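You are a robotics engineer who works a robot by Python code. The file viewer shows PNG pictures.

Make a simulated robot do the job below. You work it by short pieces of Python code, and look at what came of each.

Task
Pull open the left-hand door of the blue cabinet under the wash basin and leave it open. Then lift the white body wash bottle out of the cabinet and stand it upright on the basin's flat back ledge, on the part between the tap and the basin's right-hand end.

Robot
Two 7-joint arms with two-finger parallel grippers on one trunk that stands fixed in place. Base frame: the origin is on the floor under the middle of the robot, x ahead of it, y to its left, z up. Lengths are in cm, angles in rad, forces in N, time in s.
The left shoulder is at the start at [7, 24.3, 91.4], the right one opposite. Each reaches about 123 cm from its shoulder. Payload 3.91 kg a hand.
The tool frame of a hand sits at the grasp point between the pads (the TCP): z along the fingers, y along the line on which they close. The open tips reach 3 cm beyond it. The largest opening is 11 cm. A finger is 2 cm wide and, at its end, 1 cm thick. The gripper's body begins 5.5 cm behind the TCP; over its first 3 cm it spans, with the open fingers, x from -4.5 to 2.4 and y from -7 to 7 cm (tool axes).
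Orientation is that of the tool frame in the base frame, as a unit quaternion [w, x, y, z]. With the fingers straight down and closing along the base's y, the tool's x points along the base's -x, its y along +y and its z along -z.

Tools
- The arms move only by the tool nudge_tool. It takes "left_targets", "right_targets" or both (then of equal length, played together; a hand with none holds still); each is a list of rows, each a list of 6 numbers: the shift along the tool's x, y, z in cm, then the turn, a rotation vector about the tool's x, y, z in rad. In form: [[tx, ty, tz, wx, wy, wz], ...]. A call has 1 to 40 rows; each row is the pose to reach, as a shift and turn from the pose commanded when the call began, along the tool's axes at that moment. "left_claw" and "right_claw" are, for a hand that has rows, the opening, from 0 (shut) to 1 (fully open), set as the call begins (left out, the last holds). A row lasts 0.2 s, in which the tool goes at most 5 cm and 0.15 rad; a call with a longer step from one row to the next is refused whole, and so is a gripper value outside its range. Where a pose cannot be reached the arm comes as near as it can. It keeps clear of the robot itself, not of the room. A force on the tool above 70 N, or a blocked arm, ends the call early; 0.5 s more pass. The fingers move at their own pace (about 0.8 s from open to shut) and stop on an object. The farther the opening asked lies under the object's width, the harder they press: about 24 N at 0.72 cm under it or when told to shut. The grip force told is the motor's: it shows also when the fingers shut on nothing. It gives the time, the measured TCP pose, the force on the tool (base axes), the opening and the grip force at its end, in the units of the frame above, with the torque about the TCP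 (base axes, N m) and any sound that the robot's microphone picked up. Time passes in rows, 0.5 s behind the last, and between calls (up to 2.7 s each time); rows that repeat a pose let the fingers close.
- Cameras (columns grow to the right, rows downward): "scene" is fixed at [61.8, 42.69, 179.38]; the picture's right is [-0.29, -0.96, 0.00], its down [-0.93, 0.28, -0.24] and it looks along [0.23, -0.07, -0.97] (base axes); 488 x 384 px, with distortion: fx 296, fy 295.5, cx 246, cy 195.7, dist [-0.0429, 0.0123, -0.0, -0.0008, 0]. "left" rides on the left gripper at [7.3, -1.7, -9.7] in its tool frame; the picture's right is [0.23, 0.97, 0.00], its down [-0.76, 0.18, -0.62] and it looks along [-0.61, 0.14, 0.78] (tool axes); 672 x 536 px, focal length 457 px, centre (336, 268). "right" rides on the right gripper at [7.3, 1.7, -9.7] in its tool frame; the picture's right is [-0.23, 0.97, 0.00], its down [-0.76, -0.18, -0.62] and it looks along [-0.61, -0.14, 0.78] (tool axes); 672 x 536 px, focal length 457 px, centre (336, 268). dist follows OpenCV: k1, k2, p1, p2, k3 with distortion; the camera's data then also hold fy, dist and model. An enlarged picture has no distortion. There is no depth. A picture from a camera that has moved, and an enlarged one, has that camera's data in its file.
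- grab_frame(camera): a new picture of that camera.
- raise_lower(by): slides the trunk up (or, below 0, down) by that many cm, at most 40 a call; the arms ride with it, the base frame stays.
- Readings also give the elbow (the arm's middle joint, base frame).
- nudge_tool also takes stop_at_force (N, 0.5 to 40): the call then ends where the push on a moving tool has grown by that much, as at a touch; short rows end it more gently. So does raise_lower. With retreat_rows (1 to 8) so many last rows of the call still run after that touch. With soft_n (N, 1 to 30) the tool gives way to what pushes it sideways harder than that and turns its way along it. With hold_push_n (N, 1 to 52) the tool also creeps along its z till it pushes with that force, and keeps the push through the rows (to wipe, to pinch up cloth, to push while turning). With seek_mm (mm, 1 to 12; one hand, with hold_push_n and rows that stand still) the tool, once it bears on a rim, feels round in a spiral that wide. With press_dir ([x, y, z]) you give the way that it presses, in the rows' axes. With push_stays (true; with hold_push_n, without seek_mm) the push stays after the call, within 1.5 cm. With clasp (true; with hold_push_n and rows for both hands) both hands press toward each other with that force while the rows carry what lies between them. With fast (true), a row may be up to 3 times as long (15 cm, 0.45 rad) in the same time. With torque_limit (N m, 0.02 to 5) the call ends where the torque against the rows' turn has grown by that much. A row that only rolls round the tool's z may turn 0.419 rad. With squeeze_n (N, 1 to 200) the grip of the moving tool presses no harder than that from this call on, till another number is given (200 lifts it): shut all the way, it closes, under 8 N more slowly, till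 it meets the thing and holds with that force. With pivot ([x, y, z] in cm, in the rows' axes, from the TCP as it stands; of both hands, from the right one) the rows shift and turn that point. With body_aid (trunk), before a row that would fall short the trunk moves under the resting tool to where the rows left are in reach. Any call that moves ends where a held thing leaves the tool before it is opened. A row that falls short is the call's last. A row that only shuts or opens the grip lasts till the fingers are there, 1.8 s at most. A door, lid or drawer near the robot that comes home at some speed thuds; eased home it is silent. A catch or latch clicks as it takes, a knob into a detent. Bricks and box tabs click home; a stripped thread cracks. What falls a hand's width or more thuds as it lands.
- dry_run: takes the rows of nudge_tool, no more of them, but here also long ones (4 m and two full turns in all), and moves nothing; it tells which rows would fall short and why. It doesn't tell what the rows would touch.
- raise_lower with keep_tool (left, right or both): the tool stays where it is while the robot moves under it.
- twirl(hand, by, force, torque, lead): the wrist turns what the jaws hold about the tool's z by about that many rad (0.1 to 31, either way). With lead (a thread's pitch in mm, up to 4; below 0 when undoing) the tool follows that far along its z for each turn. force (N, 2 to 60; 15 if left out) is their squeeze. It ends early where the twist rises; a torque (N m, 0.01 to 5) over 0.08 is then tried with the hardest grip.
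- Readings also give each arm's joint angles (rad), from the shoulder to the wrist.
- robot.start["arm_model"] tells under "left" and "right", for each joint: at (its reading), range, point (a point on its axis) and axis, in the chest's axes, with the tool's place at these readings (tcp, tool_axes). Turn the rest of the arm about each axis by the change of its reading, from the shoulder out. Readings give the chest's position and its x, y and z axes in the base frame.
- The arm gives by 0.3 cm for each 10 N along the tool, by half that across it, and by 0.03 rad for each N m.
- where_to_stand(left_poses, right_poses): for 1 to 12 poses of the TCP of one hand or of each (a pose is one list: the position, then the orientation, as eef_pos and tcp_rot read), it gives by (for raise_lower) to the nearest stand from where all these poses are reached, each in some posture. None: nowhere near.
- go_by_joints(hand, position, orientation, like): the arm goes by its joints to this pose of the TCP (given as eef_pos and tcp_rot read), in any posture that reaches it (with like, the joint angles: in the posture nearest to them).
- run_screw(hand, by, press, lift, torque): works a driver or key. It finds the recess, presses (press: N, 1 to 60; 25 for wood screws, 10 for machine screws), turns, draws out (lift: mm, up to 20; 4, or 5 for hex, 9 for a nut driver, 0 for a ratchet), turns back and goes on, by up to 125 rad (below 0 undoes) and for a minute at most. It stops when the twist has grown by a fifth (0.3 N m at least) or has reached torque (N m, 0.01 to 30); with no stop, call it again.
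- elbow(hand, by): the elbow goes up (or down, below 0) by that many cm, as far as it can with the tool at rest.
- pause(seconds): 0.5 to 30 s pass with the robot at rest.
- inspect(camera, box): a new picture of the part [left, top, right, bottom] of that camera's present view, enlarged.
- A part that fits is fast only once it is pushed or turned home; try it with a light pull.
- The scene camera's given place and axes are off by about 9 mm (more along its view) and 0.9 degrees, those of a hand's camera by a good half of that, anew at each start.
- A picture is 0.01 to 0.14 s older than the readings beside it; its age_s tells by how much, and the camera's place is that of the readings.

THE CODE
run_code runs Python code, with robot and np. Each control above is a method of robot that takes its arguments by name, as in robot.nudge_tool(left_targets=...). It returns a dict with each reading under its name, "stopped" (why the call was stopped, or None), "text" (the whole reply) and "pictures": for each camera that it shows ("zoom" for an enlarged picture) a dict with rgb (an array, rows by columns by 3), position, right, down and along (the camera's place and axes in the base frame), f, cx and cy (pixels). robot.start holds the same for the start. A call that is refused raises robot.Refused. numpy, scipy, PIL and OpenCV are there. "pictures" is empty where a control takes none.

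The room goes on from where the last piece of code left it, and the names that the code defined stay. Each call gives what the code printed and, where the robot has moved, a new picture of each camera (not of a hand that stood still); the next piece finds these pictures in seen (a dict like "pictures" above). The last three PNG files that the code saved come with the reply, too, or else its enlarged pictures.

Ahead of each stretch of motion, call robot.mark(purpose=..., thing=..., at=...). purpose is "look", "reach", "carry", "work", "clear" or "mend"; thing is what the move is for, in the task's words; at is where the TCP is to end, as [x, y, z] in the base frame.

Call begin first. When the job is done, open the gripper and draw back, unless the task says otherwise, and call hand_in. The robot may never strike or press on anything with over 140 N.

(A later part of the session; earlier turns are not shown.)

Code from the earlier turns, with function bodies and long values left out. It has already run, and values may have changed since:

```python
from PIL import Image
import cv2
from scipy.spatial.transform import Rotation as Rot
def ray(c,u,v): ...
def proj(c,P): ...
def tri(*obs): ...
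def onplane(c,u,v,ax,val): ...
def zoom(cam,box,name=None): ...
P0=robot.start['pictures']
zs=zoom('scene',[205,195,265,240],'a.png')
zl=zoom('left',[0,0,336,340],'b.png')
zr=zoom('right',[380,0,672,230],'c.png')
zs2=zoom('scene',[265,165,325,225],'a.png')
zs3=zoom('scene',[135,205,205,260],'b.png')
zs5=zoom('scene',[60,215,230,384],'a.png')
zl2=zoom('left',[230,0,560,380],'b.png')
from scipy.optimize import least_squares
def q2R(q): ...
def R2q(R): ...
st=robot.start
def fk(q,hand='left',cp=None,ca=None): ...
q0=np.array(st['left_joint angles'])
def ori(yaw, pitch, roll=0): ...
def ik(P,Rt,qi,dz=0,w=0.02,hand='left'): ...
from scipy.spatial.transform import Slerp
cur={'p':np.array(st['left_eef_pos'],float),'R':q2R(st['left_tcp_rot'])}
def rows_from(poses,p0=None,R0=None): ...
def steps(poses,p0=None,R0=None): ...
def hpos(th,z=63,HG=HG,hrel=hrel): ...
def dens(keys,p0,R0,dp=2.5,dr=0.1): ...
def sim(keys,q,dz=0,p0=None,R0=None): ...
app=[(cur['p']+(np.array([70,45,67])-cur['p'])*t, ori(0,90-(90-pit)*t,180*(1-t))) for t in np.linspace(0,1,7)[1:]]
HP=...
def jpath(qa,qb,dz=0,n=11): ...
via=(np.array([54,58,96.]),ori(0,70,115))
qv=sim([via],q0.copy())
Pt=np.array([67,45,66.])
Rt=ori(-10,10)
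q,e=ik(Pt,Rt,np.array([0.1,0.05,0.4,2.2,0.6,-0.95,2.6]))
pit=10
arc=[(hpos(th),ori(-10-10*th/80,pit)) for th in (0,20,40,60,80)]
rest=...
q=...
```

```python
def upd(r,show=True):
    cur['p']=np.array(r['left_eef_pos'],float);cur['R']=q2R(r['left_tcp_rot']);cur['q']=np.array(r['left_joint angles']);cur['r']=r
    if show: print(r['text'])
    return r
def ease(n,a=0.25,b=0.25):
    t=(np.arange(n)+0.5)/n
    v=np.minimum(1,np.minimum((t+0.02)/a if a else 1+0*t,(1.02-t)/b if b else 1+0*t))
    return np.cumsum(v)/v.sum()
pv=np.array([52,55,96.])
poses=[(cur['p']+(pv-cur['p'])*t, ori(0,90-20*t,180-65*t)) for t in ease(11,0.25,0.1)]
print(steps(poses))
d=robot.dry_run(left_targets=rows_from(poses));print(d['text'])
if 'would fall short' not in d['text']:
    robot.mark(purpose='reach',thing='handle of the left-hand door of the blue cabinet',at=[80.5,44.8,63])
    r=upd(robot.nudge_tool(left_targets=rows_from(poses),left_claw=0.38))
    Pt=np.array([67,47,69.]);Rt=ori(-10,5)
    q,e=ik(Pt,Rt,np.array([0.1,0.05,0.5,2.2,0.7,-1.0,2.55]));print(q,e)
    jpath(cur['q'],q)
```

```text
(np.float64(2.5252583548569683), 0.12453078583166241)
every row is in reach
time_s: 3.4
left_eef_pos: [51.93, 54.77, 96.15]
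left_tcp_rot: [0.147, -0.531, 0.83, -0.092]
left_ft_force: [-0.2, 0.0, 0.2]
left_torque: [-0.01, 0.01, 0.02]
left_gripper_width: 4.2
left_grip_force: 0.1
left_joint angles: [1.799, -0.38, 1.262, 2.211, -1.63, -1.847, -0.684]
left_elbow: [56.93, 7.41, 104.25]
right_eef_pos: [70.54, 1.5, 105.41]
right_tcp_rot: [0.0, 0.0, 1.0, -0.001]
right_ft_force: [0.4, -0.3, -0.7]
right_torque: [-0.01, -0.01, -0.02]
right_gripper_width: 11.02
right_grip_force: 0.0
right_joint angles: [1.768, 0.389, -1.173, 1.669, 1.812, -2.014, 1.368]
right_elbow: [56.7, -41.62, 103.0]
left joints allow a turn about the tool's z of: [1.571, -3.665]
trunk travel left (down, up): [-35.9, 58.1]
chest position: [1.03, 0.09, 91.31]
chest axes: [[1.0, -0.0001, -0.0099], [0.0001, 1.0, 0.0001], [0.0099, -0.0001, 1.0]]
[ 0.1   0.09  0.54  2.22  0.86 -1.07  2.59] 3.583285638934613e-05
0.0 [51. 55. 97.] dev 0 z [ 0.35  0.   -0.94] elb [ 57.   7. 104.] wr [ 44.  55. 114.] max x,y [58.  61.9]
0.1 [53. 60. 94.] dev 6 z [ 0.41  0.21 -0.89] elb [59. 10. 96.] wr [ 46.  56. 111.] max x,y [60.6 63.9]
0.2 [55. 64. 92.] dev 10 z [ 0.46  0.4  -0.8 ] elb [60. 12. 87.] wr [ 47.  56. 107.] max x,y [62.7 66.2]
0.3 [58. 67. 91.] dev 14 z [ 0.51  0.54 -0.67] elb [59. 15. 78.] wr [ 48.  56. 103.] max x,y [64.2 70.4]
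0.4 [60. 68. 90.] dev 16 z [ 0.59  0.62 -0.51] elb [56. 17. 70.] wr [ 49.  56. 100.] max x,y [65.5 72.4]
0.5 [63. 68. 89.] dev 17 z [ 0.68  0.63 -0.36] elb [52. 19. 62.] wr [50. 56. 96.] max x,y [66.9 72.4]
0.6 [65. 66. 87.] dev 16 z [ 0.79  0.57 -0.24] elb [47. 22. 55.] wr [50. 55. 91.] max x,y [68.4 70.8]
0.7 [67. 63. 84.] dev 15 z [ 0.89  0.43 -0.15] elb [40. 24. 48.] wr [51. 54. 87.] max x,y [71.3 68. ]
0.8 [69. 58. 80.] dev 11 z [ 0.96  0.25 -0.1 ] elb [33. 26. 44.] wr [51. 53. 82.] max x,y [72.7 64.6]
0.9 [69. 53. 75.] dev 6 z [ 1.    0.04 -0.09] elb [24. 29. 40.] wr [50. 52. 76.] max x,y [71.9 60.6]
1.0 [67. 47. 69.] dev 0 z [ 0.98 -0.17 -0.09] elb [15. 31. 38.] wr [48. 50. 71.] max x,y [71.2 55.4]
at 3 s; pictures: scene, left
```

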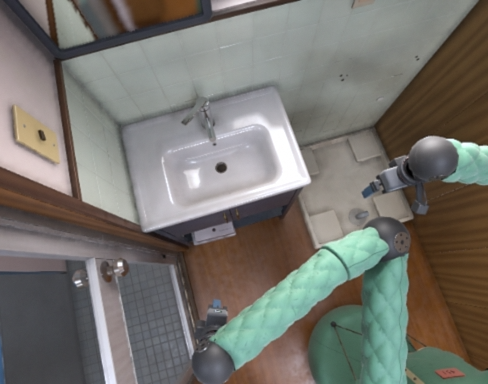

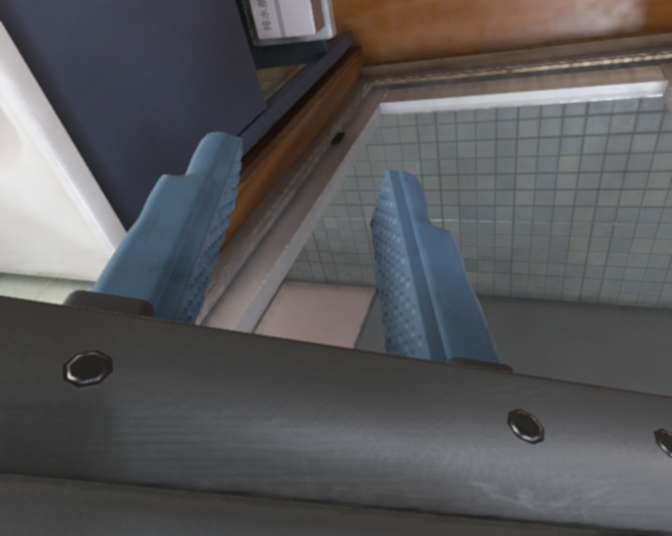

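```python
V1=seen['left']
print('Ldoor bottom left',tri((zs3,294,220),(zl,412,283),(V1,266,107)))
print('latch',tri((zs5,291,92),(zl2,240,195),(V1,338,138)))
try:
    r=upd(robot.go_by_joints(hand='left',position=[float(v) for v in Pt],orientation=R2q(Rt),like=[float(v) for v in q]))
except robot.Refused as e: print('refused',e)
```

```text
Ldoor bottom left (array([84.24, 68.8 , 44.87]), [0.2, 0.8, 0.71])
latch (array([78.63, 79.36, 33.7 ]), [0.34, 0.91, 0.88])
time_s: 9.7
left_eef_pos: [58.23, 48.67, 111.1]
left_tcp_rot: [0.702, 0.146, 0.675, 0.171]
left_ft_force: [-0.8, 0.5, -0.3]
left_torque: [0.01, 0.0, 0.01]
left_gripper_width: 4.2
left_grip_force: 0.1
left_joint angles: [0.548, 0.942, 0.363, 2.423, 0.744, -1.339, 0.056]
left_elbow: [26.22, 68.66, 66.99]
right_eef_pos: [70.51, 1.63, 105.31]
right_tcp_rot: [0.0, -0.001, 1.0, -0.001]
right_ft_force: [-0.3, 0.1, 0.4]
right_torque: [-0.02, 0.02, 0.03]
right_gripper_width: 11.02
right_grip_force: 0.2
right_joint angles: [1.766, 0.393, -1.175, 1.669, 1.812, -2.011, 1.365]
right_elbow: [56.72, -41.61, 102.9]
the left forearm leant on something, up to 37 N
trunk travel left (down, up): [-36.0, 58.0]
chest position: [0.73, 0.27, 91.31]
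chest axes: [[1.0, 0.0005, -0.0084], [-0.0006, 1.0, -0.003], [0.0084, 0.003, 1.0]]
stops so far: 1
stopped (left hand): the arm was blocked (forearm on something outside); the commanded pose is now the measured one
at 10 s; pictures: scene, left
```

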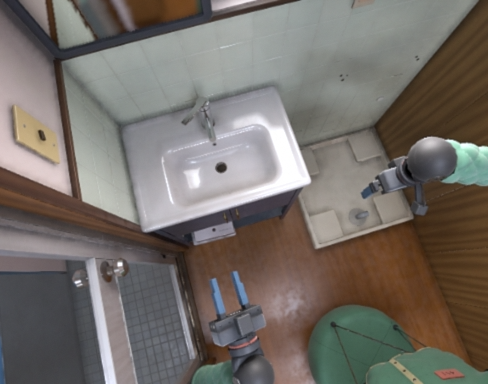

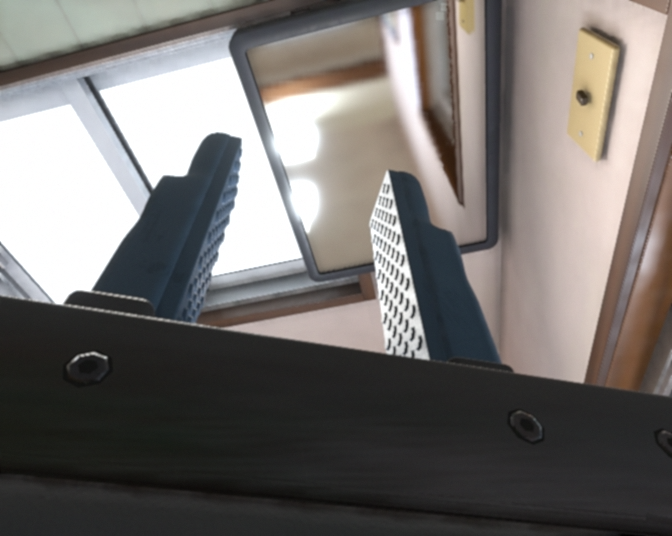

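```python
robot.mark(purpose='mend',thing='left elbow, away from the room door frame',at=[58.2,48.7,111.1])
r=upd(robot.elbow(hand='left',by=-6))
```

```text
time_s: 11.1
left_eef_pos: [58.22, 48.73, 111.22]
left_tcp_rot: [0.703, 0.147, 0.675, 0.17]
left_ft_force: [0.0, 0.0, -0.2]
left_torque: [0.0, -0.02, -0.01]
left_gripper_width: 4.2
left_grip_force: 0.1
left_joint angles: [0.73, 0.621, 0.405, 2.423, 0.675, -1.58, -0.229]
left_elbow: [38.34, 57.1, 61.62]
right_eef_pos: [70.55, 1.64, 105.35]
right_tcp_rot: [0.0, 0.0, 1.0, -0.001]
right_ft_force: [0.0, 0.2, -0.2]
right_torque: [0.04, 0.02, 0.03]
right_gripper_width: 11.02
right_grip_force: 0.0
right_joint angles: [1.766, 0.393, -1.175, 1.669, 1.812, -2.011, 1.367]
right_elbow: [56.72, -41.61, 102.9]
the left forearm leant on something, up to 12 N
trunk travel left (down, up): [-36.0, 58.0]
chest position: [0.85, 0.17, 91.47]
chest axes: [[1.0, 0.0004, -0.0093], [-0.0004, 1.0, -0.002], [0.0093, 0.002, 1.0]]
stops so far: 1
at 11 s; pictures: scene
```

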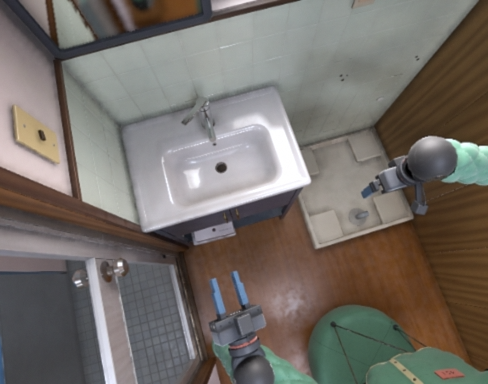

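```python
def ypr(R):
    z=R[:,2];yaw=np.degrees(np.arctan2(z[1],z[0]));pit=np.degrees(-np.arcsin(z[2]))
    M=ori(yaw,pit).T@R
    return np.array([yaw,pit,np.degrees(np.arctan2(M[1,0],M[0,0]))])
a0=ypr(cur['R']);print(a0)
def bez(P,t):
    P=[np.array(p,float) for p in P]
    while len(P)>1: P=[a+(b-a)*t for a,b in zip(P,P[1:])]
    return P[0]
def simp(poses,q,dz=0,every=3):
    cp=np.array(cur['r']['chest position'])+[0,0,dz]; d=cp[2]-st['chest position'][2]
    for i,(p,R) in enumerate(poses):
        q,e=ik(p,R,q,d)
        if i%every==every-1 or i==len(poses)-1:
            pts=fk(q,'left',cp)[2];H=HP@R.T+p
            print(i,np.round(p,1),q,round(e,2),'elb',pts[3].round(0),'wr',pts[5].round(0),'max',H[:,:2].max(0).round(1))
    return q
a1=np.array([-10,5,0.])
poses=[(bez([cur['p'],[68,43,95],Pt],t),ori(*(a0+(a1-a0)*t))) for t in ease(24,0.15,0.2)]
print(steps(poses))
simp(poses,cur['q'].copy())
print(robot.dry_run(left_targets=rows_from(poses))['text'])
```

```text
[   1.31   -2.63 -154.12]
(np.float64(2.408456780256023), 0.13101838878293173)
2 [ 59.7  47.9 108.6] [ 0.62  0.65  0.38  2.41  0.67 -1.47 -0.41] 0.0 elb [34. 58. 59.] wr [ 41.  48. 108.] max [62.9 55.5]
5 [ 62.1  46.6 103.4] [ 0.46  0.72  0.34  2.41  0.66 -1.3  -0.72] 0.0 elb [28. 61. 58.] wr [ 43.  47. 103.] max [65.1 56.8]
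8 [64.  45.8 97.9] [ 0.29  0.81  0.31  2.4   0.62 -1.11 -1.01] 0.0 elb [21. 64. 58.] wr [45. 47. 98.] max [67.1 57.1]
11 [65.4 45.4 92. ] [ 0.12  0.9   0.27  2.39  0.55 -0.93 -1.29] 0.0 elb [15. 67. 60.] wr [46. 47. 92.] max [68.5 57.9]
14 [66.4 45.4 85.6] [-0.04  1.    0.23  2.35  0.44 -0.74 -1.54] 0.0 elb [10. 70. 63.] wr [47. 47. 86.] max [69.7 58.2]
17 [67.  45.8 78.8] [-0.17  1.07  0.18  2.31  0.27 -0.58 -1.75] 0.0 elb [ 6. 72. 66.] wr [48. 48. 80.] max [70.6 57.2]
20 [67.1 46.6 72.1] [-0.27  1.11  0.12  2.25  0.06 -0.45 -1.94] 0.0 elb [ 4. 73. 68.] wr [48. 50. 74.] max [71.1 55.2]
23 [67. 47. 69.] [-0.29  1.11  0.09  2.22 -0.03 -0.4  -2.02] 0.0 elb [ 4. 73. 68.] wr [48. 50. 71.] max [71.2 55.4]
every row is in reach
at 11 s; pictures: scene
```

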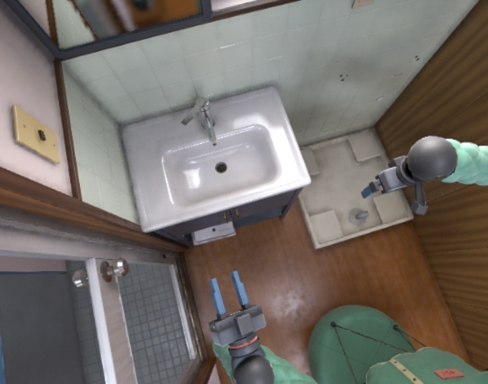

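```python
a1=np.array([-10,5,-360.])
poses=[(bez([cur['p'],[70,40,100],Pt],t),ori(*(a0+(a1-a0)*t))) for t in ease(30,0.12,0.15)]
print(steps(poses))
simp(poses,cur['q'].copy())
print(robot.dry_run(left_targets=rows_from(poses[:15]))['text'])
def rows_unwrap(poses):
    rows=rows_from(poses);prev=np.zeros(3)
    for r_ in rows:
        w=np.array(r_[3:]);n=np.linalg.norm(w)
        if n>1e-6:
            w2=w/n*(n-2*np.pi)
            if np.linalg.norm(w2-prev)<np.linalg.norm(w-prev): w=w2
        r_[3:]=[float(v) for v in w];prev=w
    return rows
print(robot.dry_run(left_targets=rows_unwrap(poses))['text'])
```

```text
(np.float64(2.1783912007797155), 0.13332792188202666)
2 [ 59.7  47.7 109.7] [ 0.73  0.51  0.4   2.41  0.62 -1.59 -0.09] 0.0 elb [40. 52. 59.] wr [ 41.  47. 109.] max [62.8 55. ]
5 [ 61.9  46.1 106.7] [ 0.74  0.33  0.43  2.4   0.55 -1.63  0.16] 0.0 elb [43. 43. 56.] wr [ 43.  46. 106.] max [65.  53.9]
8 [ 63.8  45.  103.2] [ 0.73  0.16  0.48  2.4   0.49 -1.64  0.38] 0.0 elb [45. 34. 54.] wr [ 45.  46. 103.] max [67.  53.6]
11 [65.2 44.3 99.2] [ 0.73 -0.02  0.56  2.39  0.44 -1.65  0.6 ] 0.0 elb [45. 25. 53.] wr [46. 45. 99.] max [68.5 52.4]
14 [66.4 43.9 94.7] [ 0.74 -0.17  0.66  2.38  0.42 -1.66  0.8 ] 0.0 elb [45. 17. 54.] wr [47. 45. 95.] max [69.5 50.4]
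17 [67.1 43.9 89.8] [ 0.76 -0.31  0.79  2.36  0.42 -1.67  1.01] 0.0 elb [45. 10. 55.] wr [48. 46. 90.] max [70.6 50.6]
20 [67.5 44.4 84.3] [ 0.77 -0.4   0.92  2.34  0.45 -1.68  1.24] 0.0 elb [44.  6. 57.] wr [49. 47. 85.] max [71.3 53. ]
23 [67.6 45.2 78.4] [ 0.69 -0.4   0.96  2.3   0.55 -1.63  1.59] 0.0 elb [41.  6. 53.] wr [49. 48. 80.] max [71.6 54.6]
26 [67.3 46.3 72.2] [ 0.61 -0.4   1.02  2.25  0.64 -1.6   1.9 ] 0.0 elb [38.  6. 51.] wr [48. 49. 74.] max [71.4 55.4]
29 [67. 47. 69.] [ 0.59 -0.4   1.05  2.22  0.68 -1.59  2.05] 0.0 elb [37.  6. 50.] wr [48. 50. 71.] max [71.2 55.4]
every row is in reach
every row is in reach
at 11 s; pictures: scene
```

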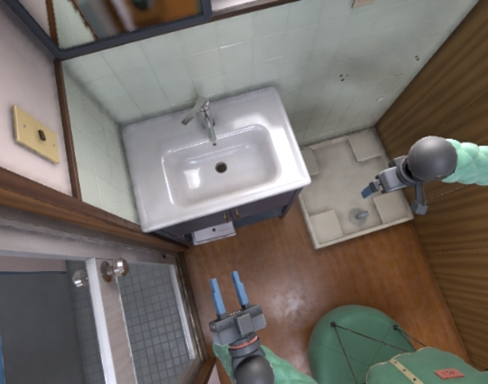

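```python
robot.mark(purpose='reach',thing='handle of the left-hand door of the blue cabinet',at=[80.5,44.8,63])
r=upd(robot.nudge_tool(left_targets=rows_unwrap(poses)))
```

```text
time_s: 18.3
left_eef_pos: [67.35, 47.01, 69.15]
left_tcp_rot: [0.056, 0.734, -0.065, 0.674]
left_ft_force: [0.7, -1.1, 0.5]
left_torque: [0.01, -0.01, 0.0]
left_gripper_width: 4.2
left_grip_force: 0.1
left_joint angles: [0.279, -0.154, 0.733, 2.231, 0.817, -1.312, 2.356]
left_elbow: [24.34, 18.72, 40.76]
right_eef_pos: [70.57, 1.53, 105.2]
right_tcp_rot: [0.0, 0.0, 1.0, -0.001]
right_ft_force: [0.7, 0.5, -0.8]
right_torque: [-0.01, 0.04, -0.02]
right_gripper_width: 11.02
right_grip_force: 0.0
right_joint angles: [1.766, 0.389, -1.176, 1.667, 1.81, -2.011, 1.367]
right_elbow: [57.24, -41.53, 102.66]
left joints allow a turn about the tool's z of: [6.283, 0.0]
trunk travel left (down, up): [-36.0, 58.0]
chest position: [0.87, 0.08, 91.48]
chest axes: [[1.0, 0.0, -0.0085], [0.0, 1.0, -0.0004], [0.0085, 0.0004, 1.0]]
stops so far: 1
at 18 s; pictures: scene, left
```

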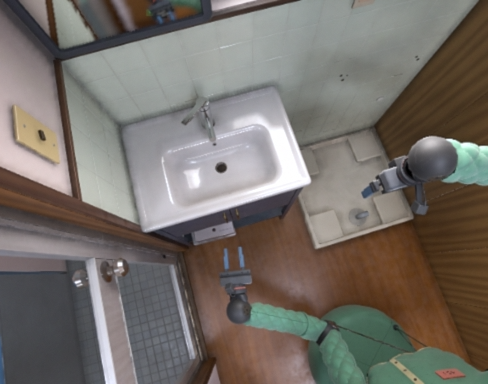

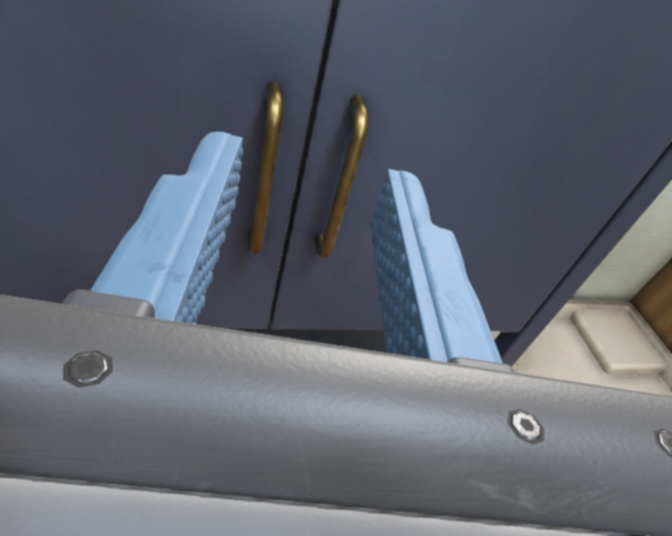

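```python
V2=seen['left']
zh=zoom('left',[200,60,440,280],'a.png')
zs7=zoom('scene',[218,202,248,226],'b.png')
print('gap bottom',tri((zs,229,215),(zr,622,22),(V2,270,329)))
print('Rdoor bottom right',tri((zs2,198,252),(zr,174,132),(V2,520,332)))
```

```text
gap bottom (array([84.65, 43.34, 43.06]), [1.21, 0.25, 1.19])
Rdoor bottom right (array([84.87, 16.2 , 42.85]), [1.0, 0.45, 0.83])
at 18 s; pictures: a.png, b.png
```

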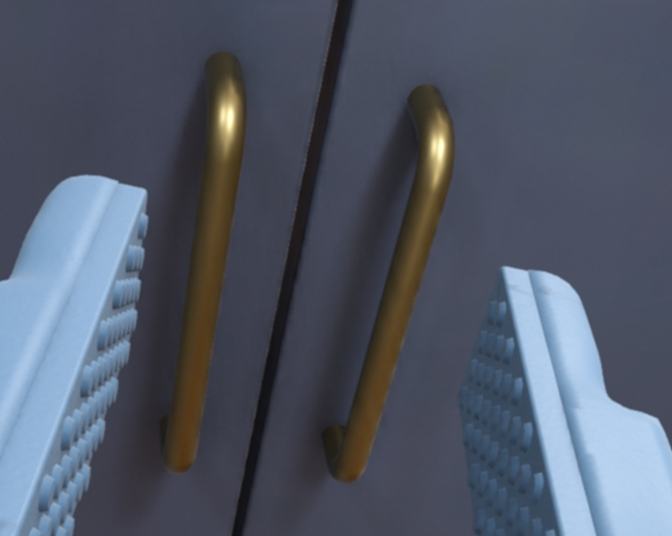

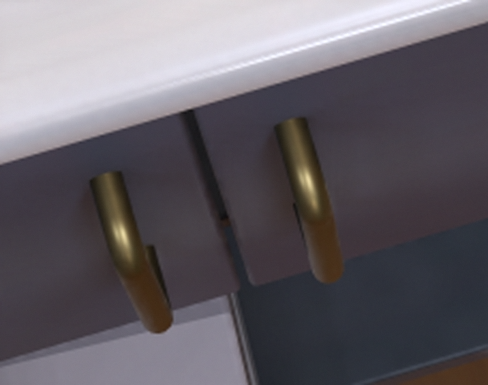

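```python
print('L up base',tri((zh,222,67),(zs7,106,177)))
print('R up base',tri((zh,425,99),(zs7,290,122)))
print('L low bend',tri((zh,180,456),(zs7,158,319)))
print('R low bend',tri((zh,347,467),(zs7,328,269)))
print('L low base',tri((zh,174,428),(zs7,141,249)))
print('R low base',tri((zh,336,436),(zs7,308,200)))
for x in (84.1,84.6):
    print(x,[onplane(zh,u,v,0,x) for u,v in [(222,67),(425,99),(174,428),(336,436),(345,0),(238,535)]], onplane(V2,270,329,0,x),onplane(V2,520,332,0,x),onplane(V2,671,143,0,x))
for x in (80.6,81.1,81.6):
    print(x,[onplane(zh,u,v,0,x) for u,v in [(220,170),(186,400),(180,456),(203,170),(238,170),(425,200),(355,440)]])
# where the scene camera sees the finger tips vs. where they are
S2=seen['scene']
for y in(-2.6,2.6): print(proj(S2,cur['p']+cur['R']@np.array([1,y,3])))
zs8=zoom('scene',[210,235,270,283],'a.png')
for y in(-2.6,2.6): print(proj(zs8,cur['p']+cur['R']@np.array([1,y,3])))
for y in(-2.1,2.1): print(proj(V2,cur['p']+cur['R']@np.array([1,y,3])))
```

```text
L up base (array([84.74, 46.03, 65.88]), [1.13, 1.13])
R up base (array([84.98, 40.94, 65.71]), [1.04, 1.04])
L low bend (array([82.6 , 45.96, 55.19]), [1.16, 1.16])
R low bend (array([82.87, 40.89, 54.77]), [1.13, 1.13])
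L low base (array([84.8 , 45.94, 54.35]), [1.21, 1.21])
R low base (array([85.01, 40.85, 54.18]), [1.11, 1.11])
84.1 [array([84.1 , 47.24, 66.27]), array([84.1 , 42.29, 66.26]), array([84.1 , 47.24, 55.16]), array([84.1 , 42.28, 55.3 ]), array([84.1 , 44.71, 68.23]), array([84.1 , 44.69, 50.69])] [84.1  44.67 44.2 ] [84.1  18.45 44.44] [84.1  18.54 66.76]
84.6 [array([84.6 , 47.18, 66.05]), array([84.6 , 42.14, 66.05]), array([84.6 , 47.18, 54.73]), array([84.6 , 42.13, 54.87]), array([84.6 , 44.61, 68.06]), array([84.6 , 44.58, 50.17])] [84.6  44.56 43.56] [84.6  17.83 43.8 ] [84.6  17.93 66.56]
80.6 [array([80.6 , 47.38, 65.53]), array([80.6 , 47.42, 59.13]), array([80.6 , 47.37, 57.22]), array([80.6 , 47.73, 65.48]), array([80.6 , 47.  , 65.59]), array([80.6 , 42.74, 65.46]), array([80.6, 42.8, 58.2])]
81.1 [array([81.1 , 47.32, 65.27]), array([81.1 , 47.36, 58.72]), array([81.1 , 47.31, 56.76]), array([81.1 , 47.68, 65.22]), array([81.1 , 46.93, 65.32]), array([81.1 , 42.58, 65.2 ]), array([81.1 , 42.64, 57.77])]
81.6 [array([81.6 , 47.26, 65.  ]), array([81.6 , 47.3 , 58.32]), array([81.6 , 47.25, 56.31]), array([81.6 , 47.63, 64.95]), array([81.6 , 46.86, 65.06]), array([81.6 , 42.41, 64.93]), array([81.6 , 42.47, 57.34])]
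[222.26 249.62]
[236.42 247.94]
[102.24 116.71]
[215.15 103.22]
[269.65 155.29]
[402.33 183.57]
at 18 s; pictures: a.png
```

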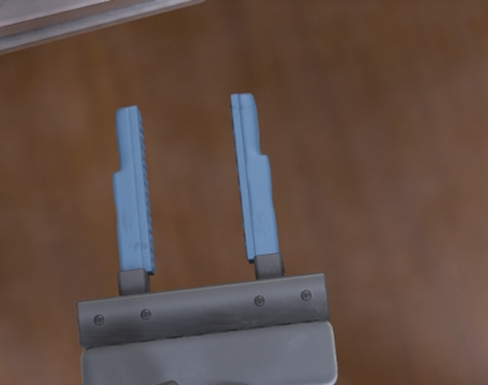

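```python
def corr(c,x):
    B=np.array([c['right'],c['down'],c['along']]).T
    d={k:v for k,v in c.items()}
    d['position']=np.array(c['position'])+B@x[:3]
    B2=B@Rot.from_rotvec(x[3:6]).as_matrix()
    d['right'],d['down'],d['along']=B2.T
    return d
TL0=(np.array(st['left_eef_pos']),q2R(st['left_tcp_rot']));TR0=(np.array(st['right_eef_pos']),q2R(st['right_tcp_rot']))
T2=(cur['p'].copy(),cur['R'].copy())
# finger observations: cam id, pic, u, v, tool pose, sign x, sign y, half opening, extra y
FO=[('L',zl,184,174,TL0,1,-1,5.5,0),('L',zl,191,273,TL0,-1,-1,5.5,0),('L',zl2,475,271,TL0,1,1,5.5,0),('L',zl2,440,341,TL0,-1,1,5.5,0),
    ('L',zh,147,190,T2,1,-1,2.1,0),('L',zh,502,266,T2,1,1,2.1,0),('L',zh,460,400,T2,-1,1,2.1,0),
    ('R',zr,289,312,TR0,1,1,5.5,0),('R',zr,290,440,TR0,-1,1,5.5,0),('R',P0['right'],152,211,TR0,1,-1,5.5,0),('R',P0['right'],176,258,TR0,-1,-1,5.5,0),
    ('S',zs8,137,106,T2,1,-1,2.1,0),('S',zs8,231,94,T2,1,1,2.1,0)]
PO={'dot':[('S',zs,71,292),('L',zl,314,200)],
 'gapb':[('S',zs7,247,288),('R',zr,622,22),('L',V2,270,329)],
 'Rbr':[('S',zs2,198,252),('R',zr,174,132),('L',V2,520,332)],
 'Lbl':[('S',zs3,294,220),('L',zl,412,283),('L',V1,266,107)],
 'foot':[('S',zs2,150,349),('R',zr,75,12),('L',zl,89,76)],
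 'latch':[('S',zs5,291,92),('L',zl2,240,195),('L',V1,338,138)],
 'Lup':[('L',zh,222,67),('S',zs7,106,177)],'Rup':[('L',zh,425,99),('S',zs7,290,122)],
 'Llb':[('L',zh,180,456),('S',zs7,158,319)],'Rlb':[('L',zh,347,467),('S',zs7,328,269)],
 'Llow':[('L',zh,174,428),('S',zs7,141,249)],'Rlow':[('L',zh,336,436),('S',zs7,308,200)]}
def bundle():
    names=list(PO);X0=np.concatenate([tri(*[(c,u,v) for _,c,u,v in PO[n]])[0] for n in names])
    ix={'S':0,'L':6,'R':12};f0={'S':296,'L':457,'R':457}
    def f(x):
        res=[x[0:3]/[0.6,0.6,1.0],x[3:6]/0.01,x[6:9]/0.35,x[9:12]/0.006,x[12:15]/0.35,x[15:18]/0.006,(x[18:21]-[1,0.15,3])/[0.15,0.15,0.15]]
        for k,c,u,v,T,sx,sy,h,e in FO:
            P=T[0]+T[1]@np.array([sx*x[18],sy*(h+x[19]),x[20]])
            res.append((proj(corr(c,x[ix[k]:ix[k]+6]),P)-[u,v])/(c['f']/f0[k])/(0.4 if k=='S' else 2.0))
        for i,n in enumerate(names):
            P=x[21+3*i:24+3*i]
            for k,c,u,v in PO[n]:
                res.append((proj(corr(c,x[ix[k]:ix[k]+6]),P)-[u,v])/(c['f']/f0[k])/(0.4 if k=='S' else 1.5))
            if n=='foot': res.append([P[2]/0.3])
        return np.concatenate(res)
    s=least_squares(f,np.r_[np.zeros(18),1,0.15,3,X0],loss='soft_l1')
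    x=s.x;print('cost',s.cost,'S',x[:3],x[3:6]*57.3,'L',x[6:9],x[9:12]*57.3,'R',x[12:15],x[15:18]*57.3,x[18:21])
    for i,n in enumerate(names): print(n,x[21+3*i:24+3*i])
    print(s.fun.round(1))
    return {k:x[i:i+6] for k,i in ix.items()}
CAL=bundle()
```

```text
cost 18.168581620031734 S [-0.11  0.27 -0.33] [-0.06 -0.51  0.1 ] L [0.6  0.5  0.54] [-0.03  0.45  0.18] R [ 0.18 -0.05  0.02] [-0.02 -0.04  0.04] [0.95 0.18 3.02]
dot [85.89 54.86 23.74]
gapb [84.51 43.52 43.02]
Rbr [84.47 16.64 43.18]
Lbl [84.55 70.35 43.62]
foot [84.17 15.93  0.03]
latch [78.85 81.11 32.17]
Lup [84.63 46.18 65.45]
Rup [84.64 41.12 65.44]
Llb [82.41 46.14 54.96]
Rlb [82.42 41.17 54.91]
Llow [84.64 46.13 54.07]
Rlow [84.58 41.1  54.26]
[-0.2  0.4 -0.3 -0.1 -0.9  0.2  1.7  1.4  1.5 -0.1  1.3  0.5  0.5 -0.1
  0.1 -0.  -0.1  0.1 -0.3  0.2  0.1  1.   1.6  0.5  0.6  0.9  1.6  0.9
  0.8 -3.3 -2.4 -0.9 -1.7 -0.9 -3.3  0.1 -0.1 -0.   0.2 -0.3  0.3  0.4
 -0.6 -1.   0.   0.5  0.1  0.1  0.1  0.1  0.2  0.2  0.2  0.   0.2 -0.1
 -0.   0.3 -0.   0.  -0.3 -0.2 -0.2  0.3 -0.   0.1  0.5  0.3  0.1 -0.5
 -0.4 -0.1  0.1 -0.1 -1.1  0.1 -0.2 -0.1 -0.5  0.3  0.6 -0.1  0.1  0.
 -0.1  0.  -0.1 -0.   0.3  0.  -0.  -0.   0.  -0.   0.1  0.  -0.1 -0.
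  0.2  0.  -0.3  0.  -0.1 -0.   0.2  0. ]
at 18 s; pictures: none, as the robot has not moved
```

```python
def C(c,k): return corr(c,CAL[k])
def overlay(c,k,lines,name,sc=1):
    im=np.ascontiguousarray(c['rgb']).copy()
    if sc!=1: im=cv2.resize(im,None,fx=sc,fy=sc,interpolation=cv2.INTER_CUBIC)
    cols=[(255,0,0),(0,255,0),(0,200,255),(255,255,0),(255,0,255)]
    for i,L in enumerate(lines):
        pts=np.array([proj(C(c,k),p)*sc for p in L])
        cv2.polylines(im,[np.round(pts*16).astype(np.int32)],False,cols[i%5],1,cv2.LINE_AA,4)
    Image.fromarray(im).save(name)
def dshape(s,y=46.15,r=1.2,x0=84.62,z0=54.2,z1=65.45):
    a=np.linspace(0,np.pi/2,8)
    return [[x0,y,z1]]+[[x0-s+r-r*np.sin(t),y,z1-r+r*np.cos(t)] for t in a]+[[x0-s+r-r*np.cos(t),y,z0+r-r*np.sin(t)] for t in a]+[[x0,y,z0]]
overlay(zs7,'S',[dshape(2.5),dshape(3.0),dshape(2.5,41.12)],'a.png',2)
overlay(zh,'L',[dshape(2.5),dshape(3.0),dshape(2.5,41.12)],'b.png')
```

```text
at 18 s; pictures: a.png, b.png
```

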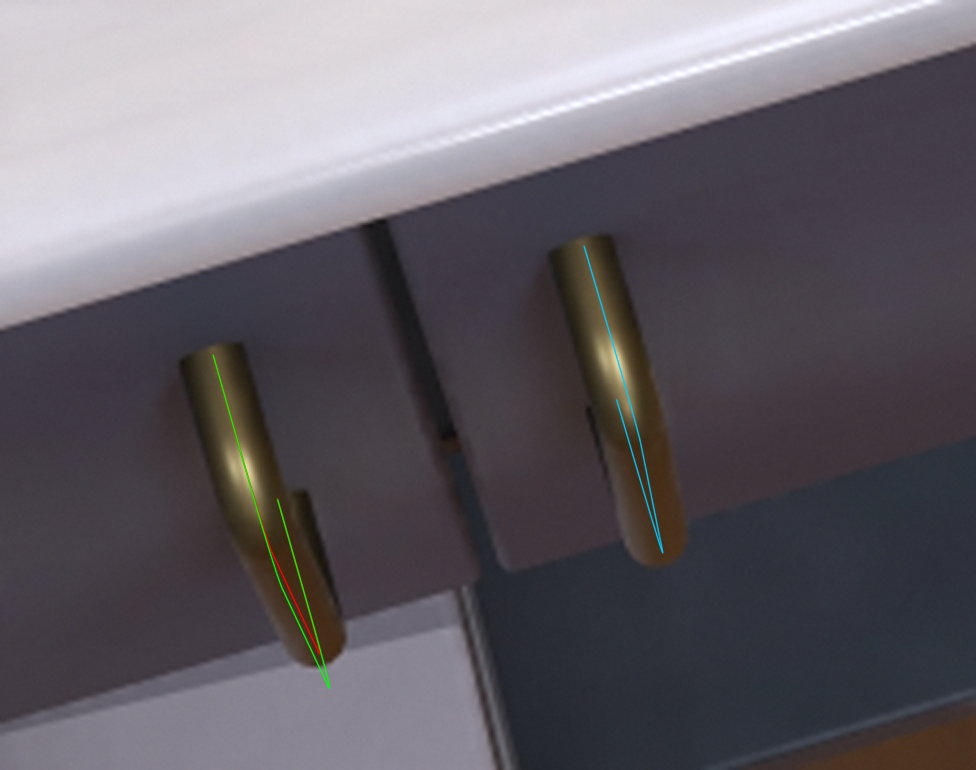

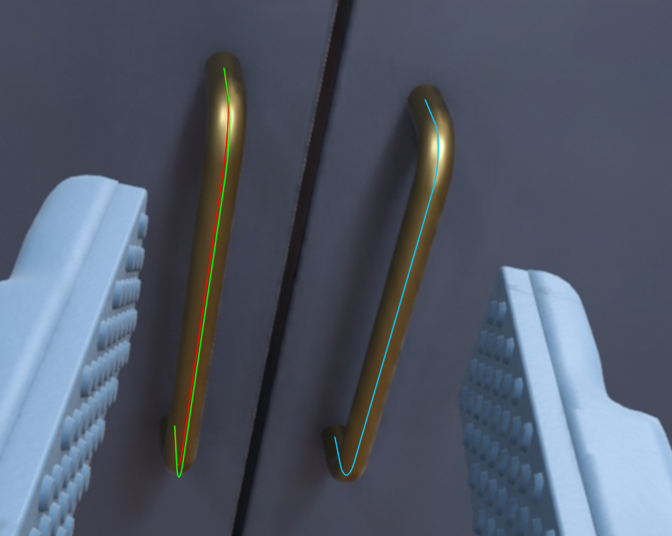

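```python
bar=np.array([82.3,46.15,59.9]);Rg=ori(-10,5)
Pg=bar-1.9*Rg[:,2]
poses=[(bez([cur['p'],Pg-7*Rg[:,2],Pg],t),Rg) for t in ease(11,0.25,0.5)]
print(Pg,steps(poses))
r=upd(robot.nudge_tool(left_targets=rows_from(poses),left_claw=0.27))
zh2=zoom('left',[200,0,480,300],'a.png')
```

```text
[80.44 46.48 60.07] (np.float64(2.542897474989169), 0.006323820626823433)
time_s: 21.0
left_eef_pos: [80.05, 46.41, 59.93]
left_tcp_rot: [0.06, 0.735, -0.062, 0.673]
left_ft_force: [0.0, -0.7, 0.4]
left_torque: [0.02, 0.01, 0.01]
left_gripper_width: 2.99
left_grip_force: 0.1
left_joint angles: [0.319, -0.126, 0.632, 1.906, 0.817, -1.059, 2.218]
left_elbow: [26.85, 19.64, 41.11]
right_eef_pos: [70.57, 1.53, 105.21]
right_tcp_rot: [0.0, 0.0, 1.0, -0.001]
right_ft_force: [0.3, -0.4, 0.0]
right_torque: [0.0, 0.02, 0.02]
right_gripper_width: 11.02
right_grip_force: 0.0
right_joint angles: [1.768, 0.389, -1.175, 1.667, 1.812, -2.012, 1.367]
right_elbow: [57.24, -41.53, 102.66]
left joints allow a turn about the tool's z of: [6.283, -0.175]
trunk travel left (down, up): [-36.0, 58.0]
chest position: [0.85, 0.1, 91.45]
chest axes: [[1.0, 0.0, -0.009], [0.0, 1.0, -0.0004], [0.009, 0.0004, 1.0]]
stops so far: 1
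at 21 s; pictures: scene, left, a.png
```

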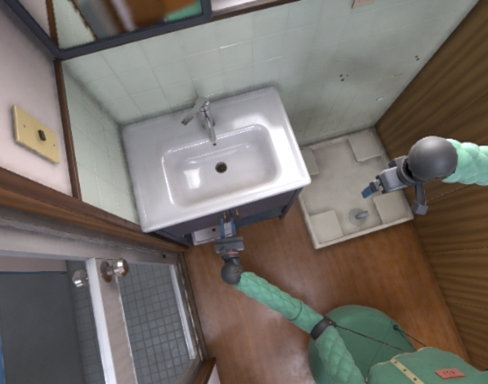

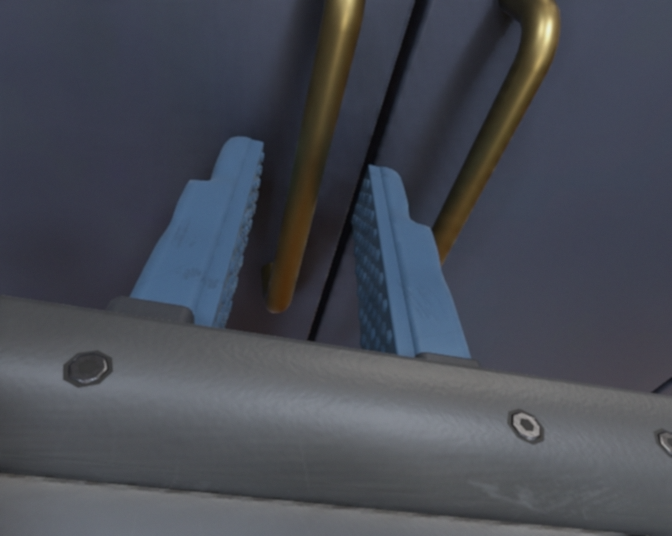

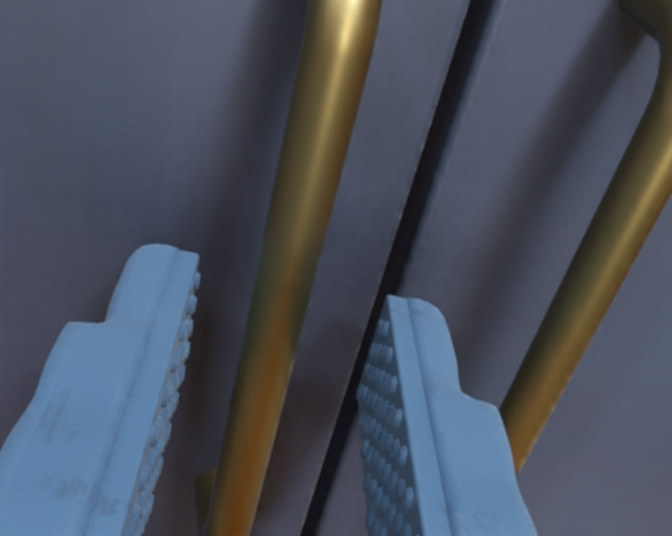

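```python
V3=seen['left'];T3=(cur['p'].copy(),cur['R'].copy())
zs9=zoom('scene',[210,202,250,234])
Image.fromarray(zs9['rgb']).resize((976,770),Image.BICUBIC).save('a.png')
overlay(V3,'L',[dshape(2.35),dshape(2.35,41.12)],'b.png')
```

```text
at 21 s; pictures: a.png, b.png
```

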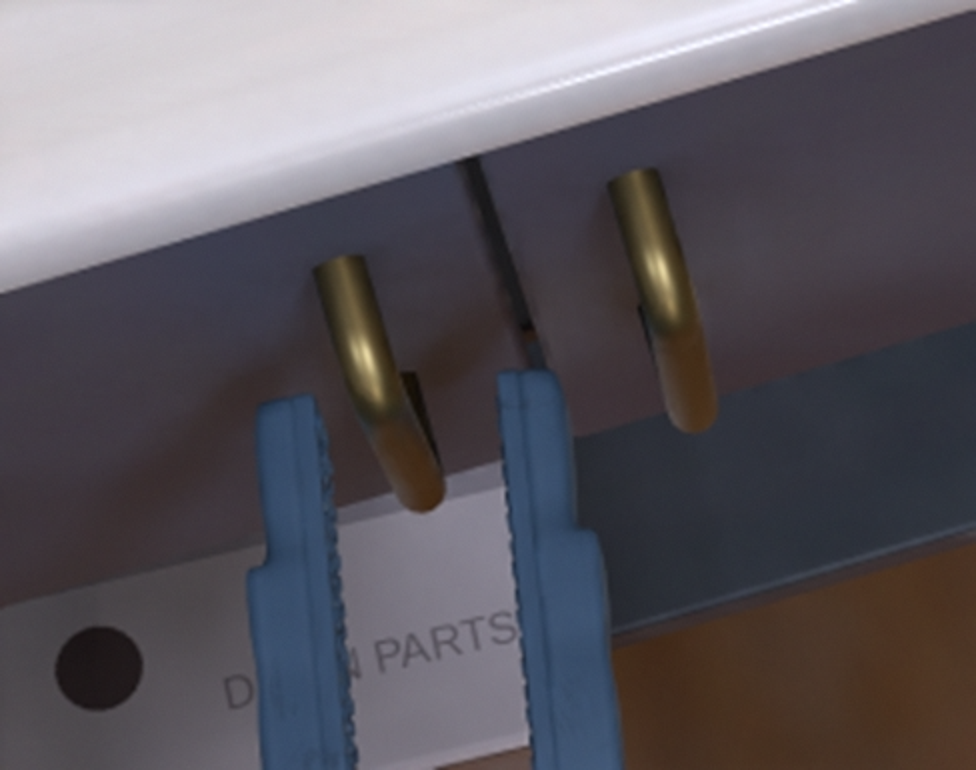

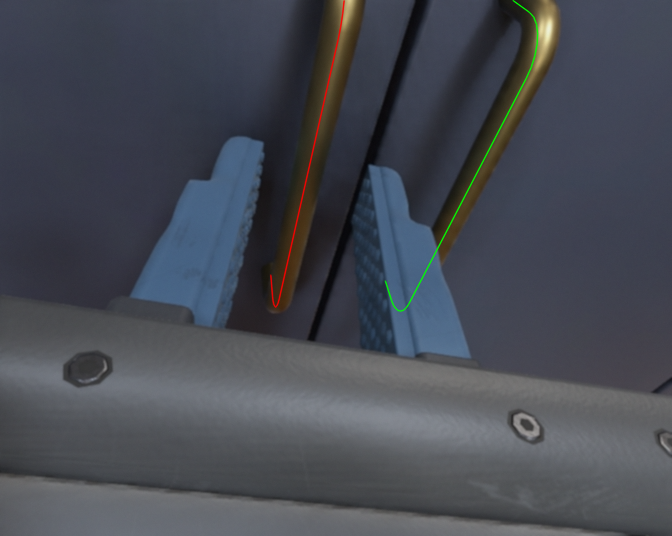

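```python
r=upd(robot.nudge_tool(left_targets=[[0,0.03,0.6,0,0,0],[0,0.05,0.8,0,0,0],[0,0.05,0.8,0,0,0],[0,0.05,0.8,0,0,0]],left_claw=0,squeeze_n=20))
```

```text
time_s: 22.0
left_eef_pos: [80.95, 46.42, 59.78]
left_tcp_rot: [0.058, 0.736, -0.06, 0.672]
left_ft_force: [-1.1, 8.6, 0.2]
left_mean force: [0.59, 6.74, -0.15]
left_torque: [0.06, -0.06, 0.15]
left_gripper_width: 0.88
left_grip_force: 18.4
left_joint angles: [0.332, -0.126, 0.628, 1.89, 0.805, -1.049, 2.217]
left_elbow: [27.36, 19.75, 41.45]
right_eef_pos: [70.56, 1.57, 105.21]
right_tcp_rot: [0.0, 0.0, 1.0, -0.001]
right_ft_force: [0.4, 0.3, 0.3]
right_mean force: [0.06, -0.07, -0.02]
right_torque: [-0.03, -0.02, -0.02]
right_gripper_width: 11.02
right_grip_force: 0.0
right_joint angles: [1.768, 0.389, -1.175, 1.669, 1.812, -2.012, 1.368]
right_elbow: [57.24, -41.53, 102.66]
left joints allow a turn about the tool's z of: [6.283, -0.175]
trunk travel left (down, up): [-36.0, 58.0]
chest position: [0.86, 0.14, 91.45]
chest axes: [[1.0, 0.0004, -0.0091], [-0.0004, 1.0, -0.0008], [0.0091, 0.0008, 1.0]]
stops so far: 1
at 22 s; pictures: scene, left
```

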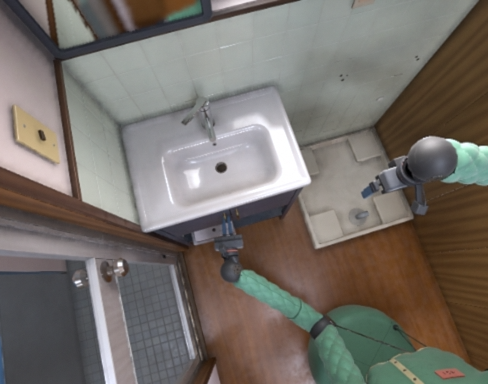

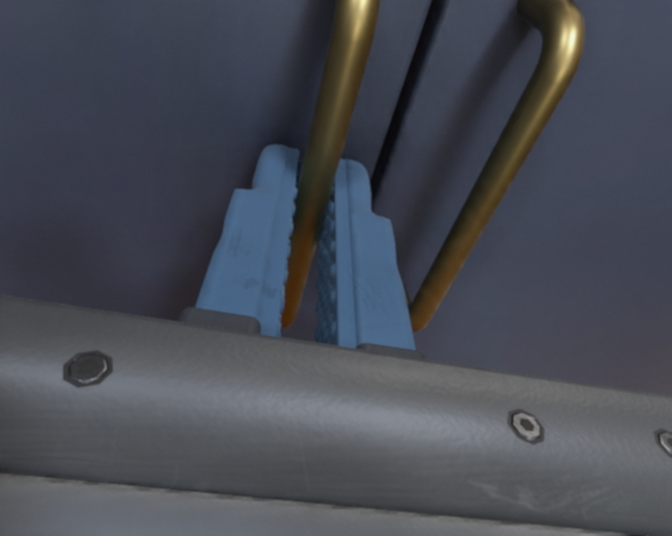

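```python
HG=np.array([85.0,70.4]);bar=np.array([82.3,46.2,59.8]);hrel=bar[:2]-HG
Pgrasp=cur['p'].copy()
def arcd(th0,th1,HG,hrel): return hpos(th1,0,HG,hrel)-hpos(th0,0,HG,hrel)
full=[(cur['p']+arcd(0,85*t,HG,hrel),cur['R']) for t in np.linspace(0,1,18)[1:]]
print(robot.dry_run(left_targets=rows_from(full))['text'],full[-1][0])
poses=[(cur['p']+arcd(0,35*t,HG,hrel)+[0,0.12,0],cur['R']) for t in ease(12,0.5,0.15)]
print(steps(poses))
robot.mark(purpose='work',thing='left-hand door of the blue cabinet (pull open)',at=[float(v) for v in full[-1][0]])
r=upd(robot.nudge_tool(left_targets=rows_from(poses)))
```

```text
every row is in reach [59.31 71.2  59.78]
(np.float64(1.7256825459010927), 0.0)
time_s: 24.7
left_eef_pos: [67.66, 52.05, 59.91]
left_tcp_rot: [0.061, 0.733, -0.069, 0.673]
left_ft_force: [-1.4, -2.5, -2.2]
left_torque: [0.23, -0.18, -0.27]
left_gripper_width: 0.89
left_grip_force: 18.8
left_joint angles: [0.168, -0.075, 0.756, 2.068, 0.995, -1.168, 2.225]
left_elbow: [18.64, 22.45, 38.7]
right_eef_pos: [70.57, 1.58, 105.21]
right_tcp_rot: [0.0, 0.0, 1.0, -0.001]
right_ft_force: [0.1, -0.4, -0.5]
right_torque: [0.01, 0.0, -0.02]
right_gripper_width: 11.02
right_grip_force: 0.0
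right_joint angles: [1.766, 0.389, -1.176, 1.665, 1.81, -2.012, 1.367]
right_elbow: [57.24, -41.53, 102.66]
left joints allow a turn about the tool's z of: [6.283, -0.524]
trunk travel left (down, up): [-36.0, 58.0]
chest position: [0.69, 0.16, 91.37]
chest axes: [[1.0, -0.0002, -0.0083], [0.0001, 1.0, -0.0008], [0.0083, 0.0008, 1.0]]
stops so far: 1
at 25 s; pictures: scene, left
```

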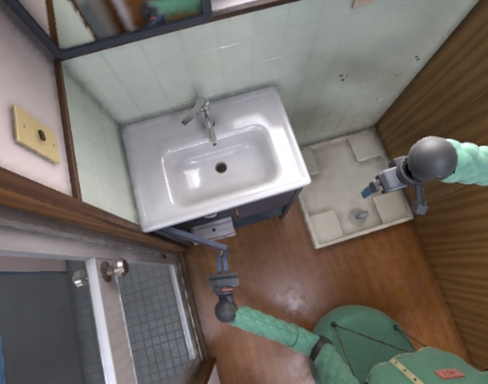

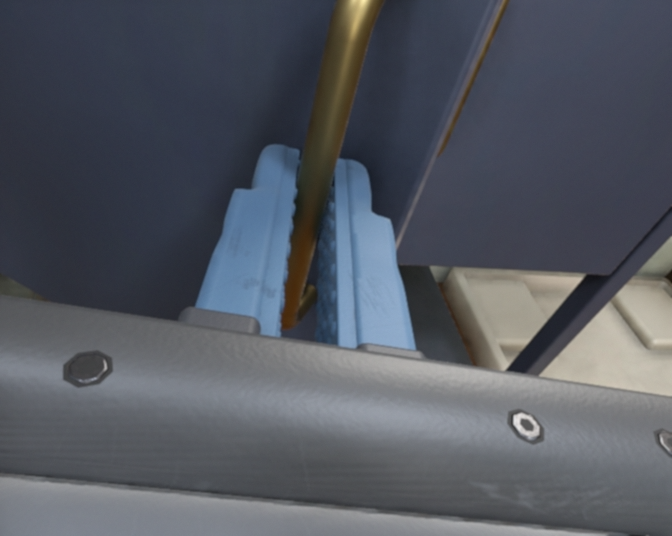

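```python
z=zoom('scene',[145,195,255,282]);Image.fromarray(z['rgb']).resize((976,770),Image.BICUBIC).save('a.png')
print('latch',tri((C(zs5,'S'),291,92),(C(zl2,'L'),240,195),(C(V1,'L'),338,138)))
print('glaz corner',tri((C(zs5,'S'),313,112),(C(zl2,'L'),247,133),(C(V1,'L'),381,103)))
print('rose',tri((C(zs5,'S'),160,125),(C(zl2,'L'),268,485)))
print('knob',tri((C(zs5,'S'),193,117),(C(zl2,'L'),200,480)))
poses=[(cur['p']+arcd(35,35+50*t,HG,hrel),cur['R']) for t in ease(16,0.15,0.4)]
simp(poses,cur['q'].copy())
```

```text
latch (array([78.88, 81.15, 32.09]), [0.07, 0.15, 0.17])
glaz corner (array([74.67, 81.04, 17.41]), [0.34, 0.31, 0.24])
rose (array([72.47, 82.42, 91.97]), [0.48, 0.48])
knob (array([72.16, 77.97, 92.65]), [0.34, 0.34])
2 [65.1 54.7 59.9] [ 0.15 -0.04  0.8   2.06  1.05 -1.19  2.22] 0.0 elb [17. 25. 38.] wr [46. 58. 62.] max [69.3 63.2]
5 [62.2 59.  59.9] [ 0.13  0.01  0.86  2.04  1.13 -1.22  2.21] 0.0 elb [16. 28. 38.] wr [43. 62. 62.] max [66.4 67.5]
8 [60.3 63.8 59.9] [ 0.12  0.07  0.92  1.99  1.2  -1.25  2.19] 0.0 elb [15. 31. 38.] wr [41. 67. 62.] max [64.5 72.3]
11 [59.5 68.4 59.9] [ 0.13  0.14  0.96  1.93  1.25 -1.28  2.17] 0.0 elb [16. 35. 39.] wr [41. 72. 62.] max [63.7 76.9]
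14 [59.4 70.7 59.9] [ 0.14  0.17  0.98  1.88  1.27 -1.28  2.16] 0.0 elb [16. 36. 39.] wr [40. 74. 62.] max [63.6 79.2]
15 [59.4 70.9 59.9] [ 0.14  0.17  0.98  1.88  1.27 -1.28  2.15] 0.0 elb [16. 37. 40.] wr [40. 74. 62.] max [63.6 79.4]
at 25 s; pictures: a.png
```

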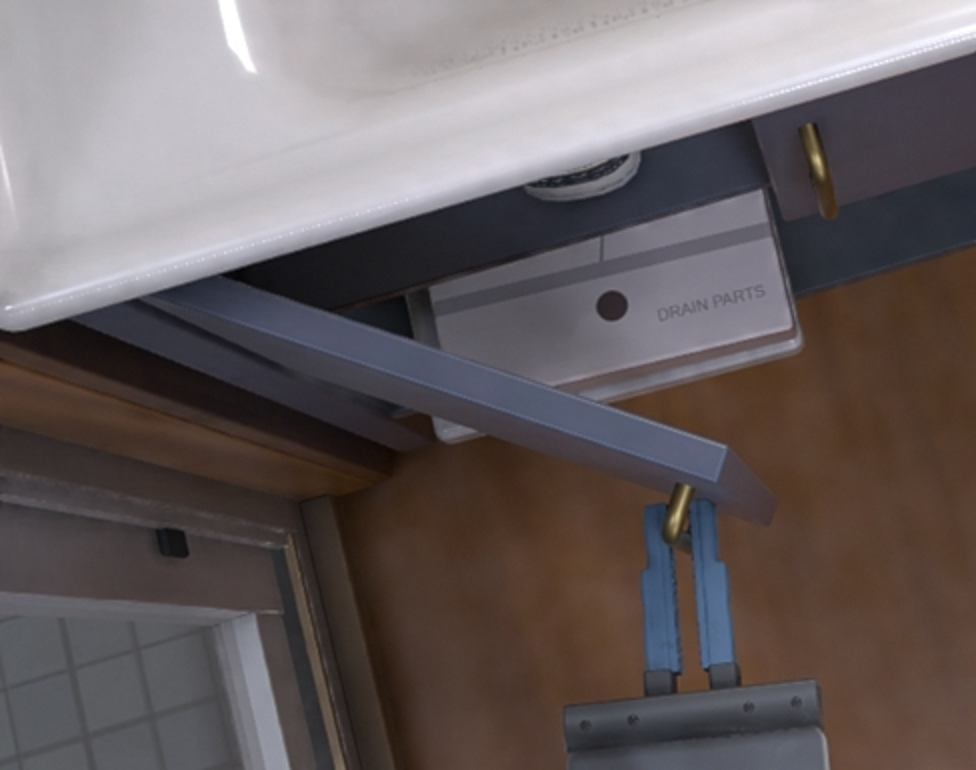

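```python
poses=[(cur['p']+arcd(35,35+47*t,HG,hrel),cur['R']) for t in ease(16,0.15,0.45)]
r=upd(robot.nudge_tool(left_targets=rows_from(poses)))
z10=zoom('scene',[140,195,280,305]);Image.fromarray(z10['rgb']).resize((976,770),Image.BICUBIC).save('a.png')
```

```text
time_s: 28.2
left_eef_pos: [58.92, 69.74, 59.88]
left_tcp_rot: [0.057, 0.733, -0.068, 0.674]
left_ft_force: [-3.6, -0.5, 1.7]
left_torque: [0.27, -0.22, -0.1]
left_gripper_width: 0.89
left_grip_force: 18.5
left_joint angles: [0.126, 0.152, 0.979, 1.922, 1.267, -1.276, 2.162]
left_elbow: [15.52, 35.46, 39.28]
right_eef_pos: [70.59, 1.57, 105.37]
right_tcp_rot: [0.0, 0.0, 1.0, -0.001]
right_ft_force: [0.7, 0.8, 0.3]
right_torque: [-0.01, -0.01, 0.0]
right_gripper_width: 11.02
right_grip_force: 0.1
right_joint angles: [1.765, 0.391, -1.176, 1.665, 1.81, -2.011, 1.363]
right_elbow: [56.97, -41.7, 102.73]
left joints allow a turn about the tool's z of: [5.236, -1.222]
trunk travel left (down, up): [-36.0, 58.0]
chest position: [0.7, 0.16, 91.48]
chest axes: [[1.0, 0.0, -0.0073], [0.0, 1.0, -0.0018], [0.0073, 0.0018, 1.0]]
stops so far: 1
at 28 s; pictures: scene, left, a.png
```

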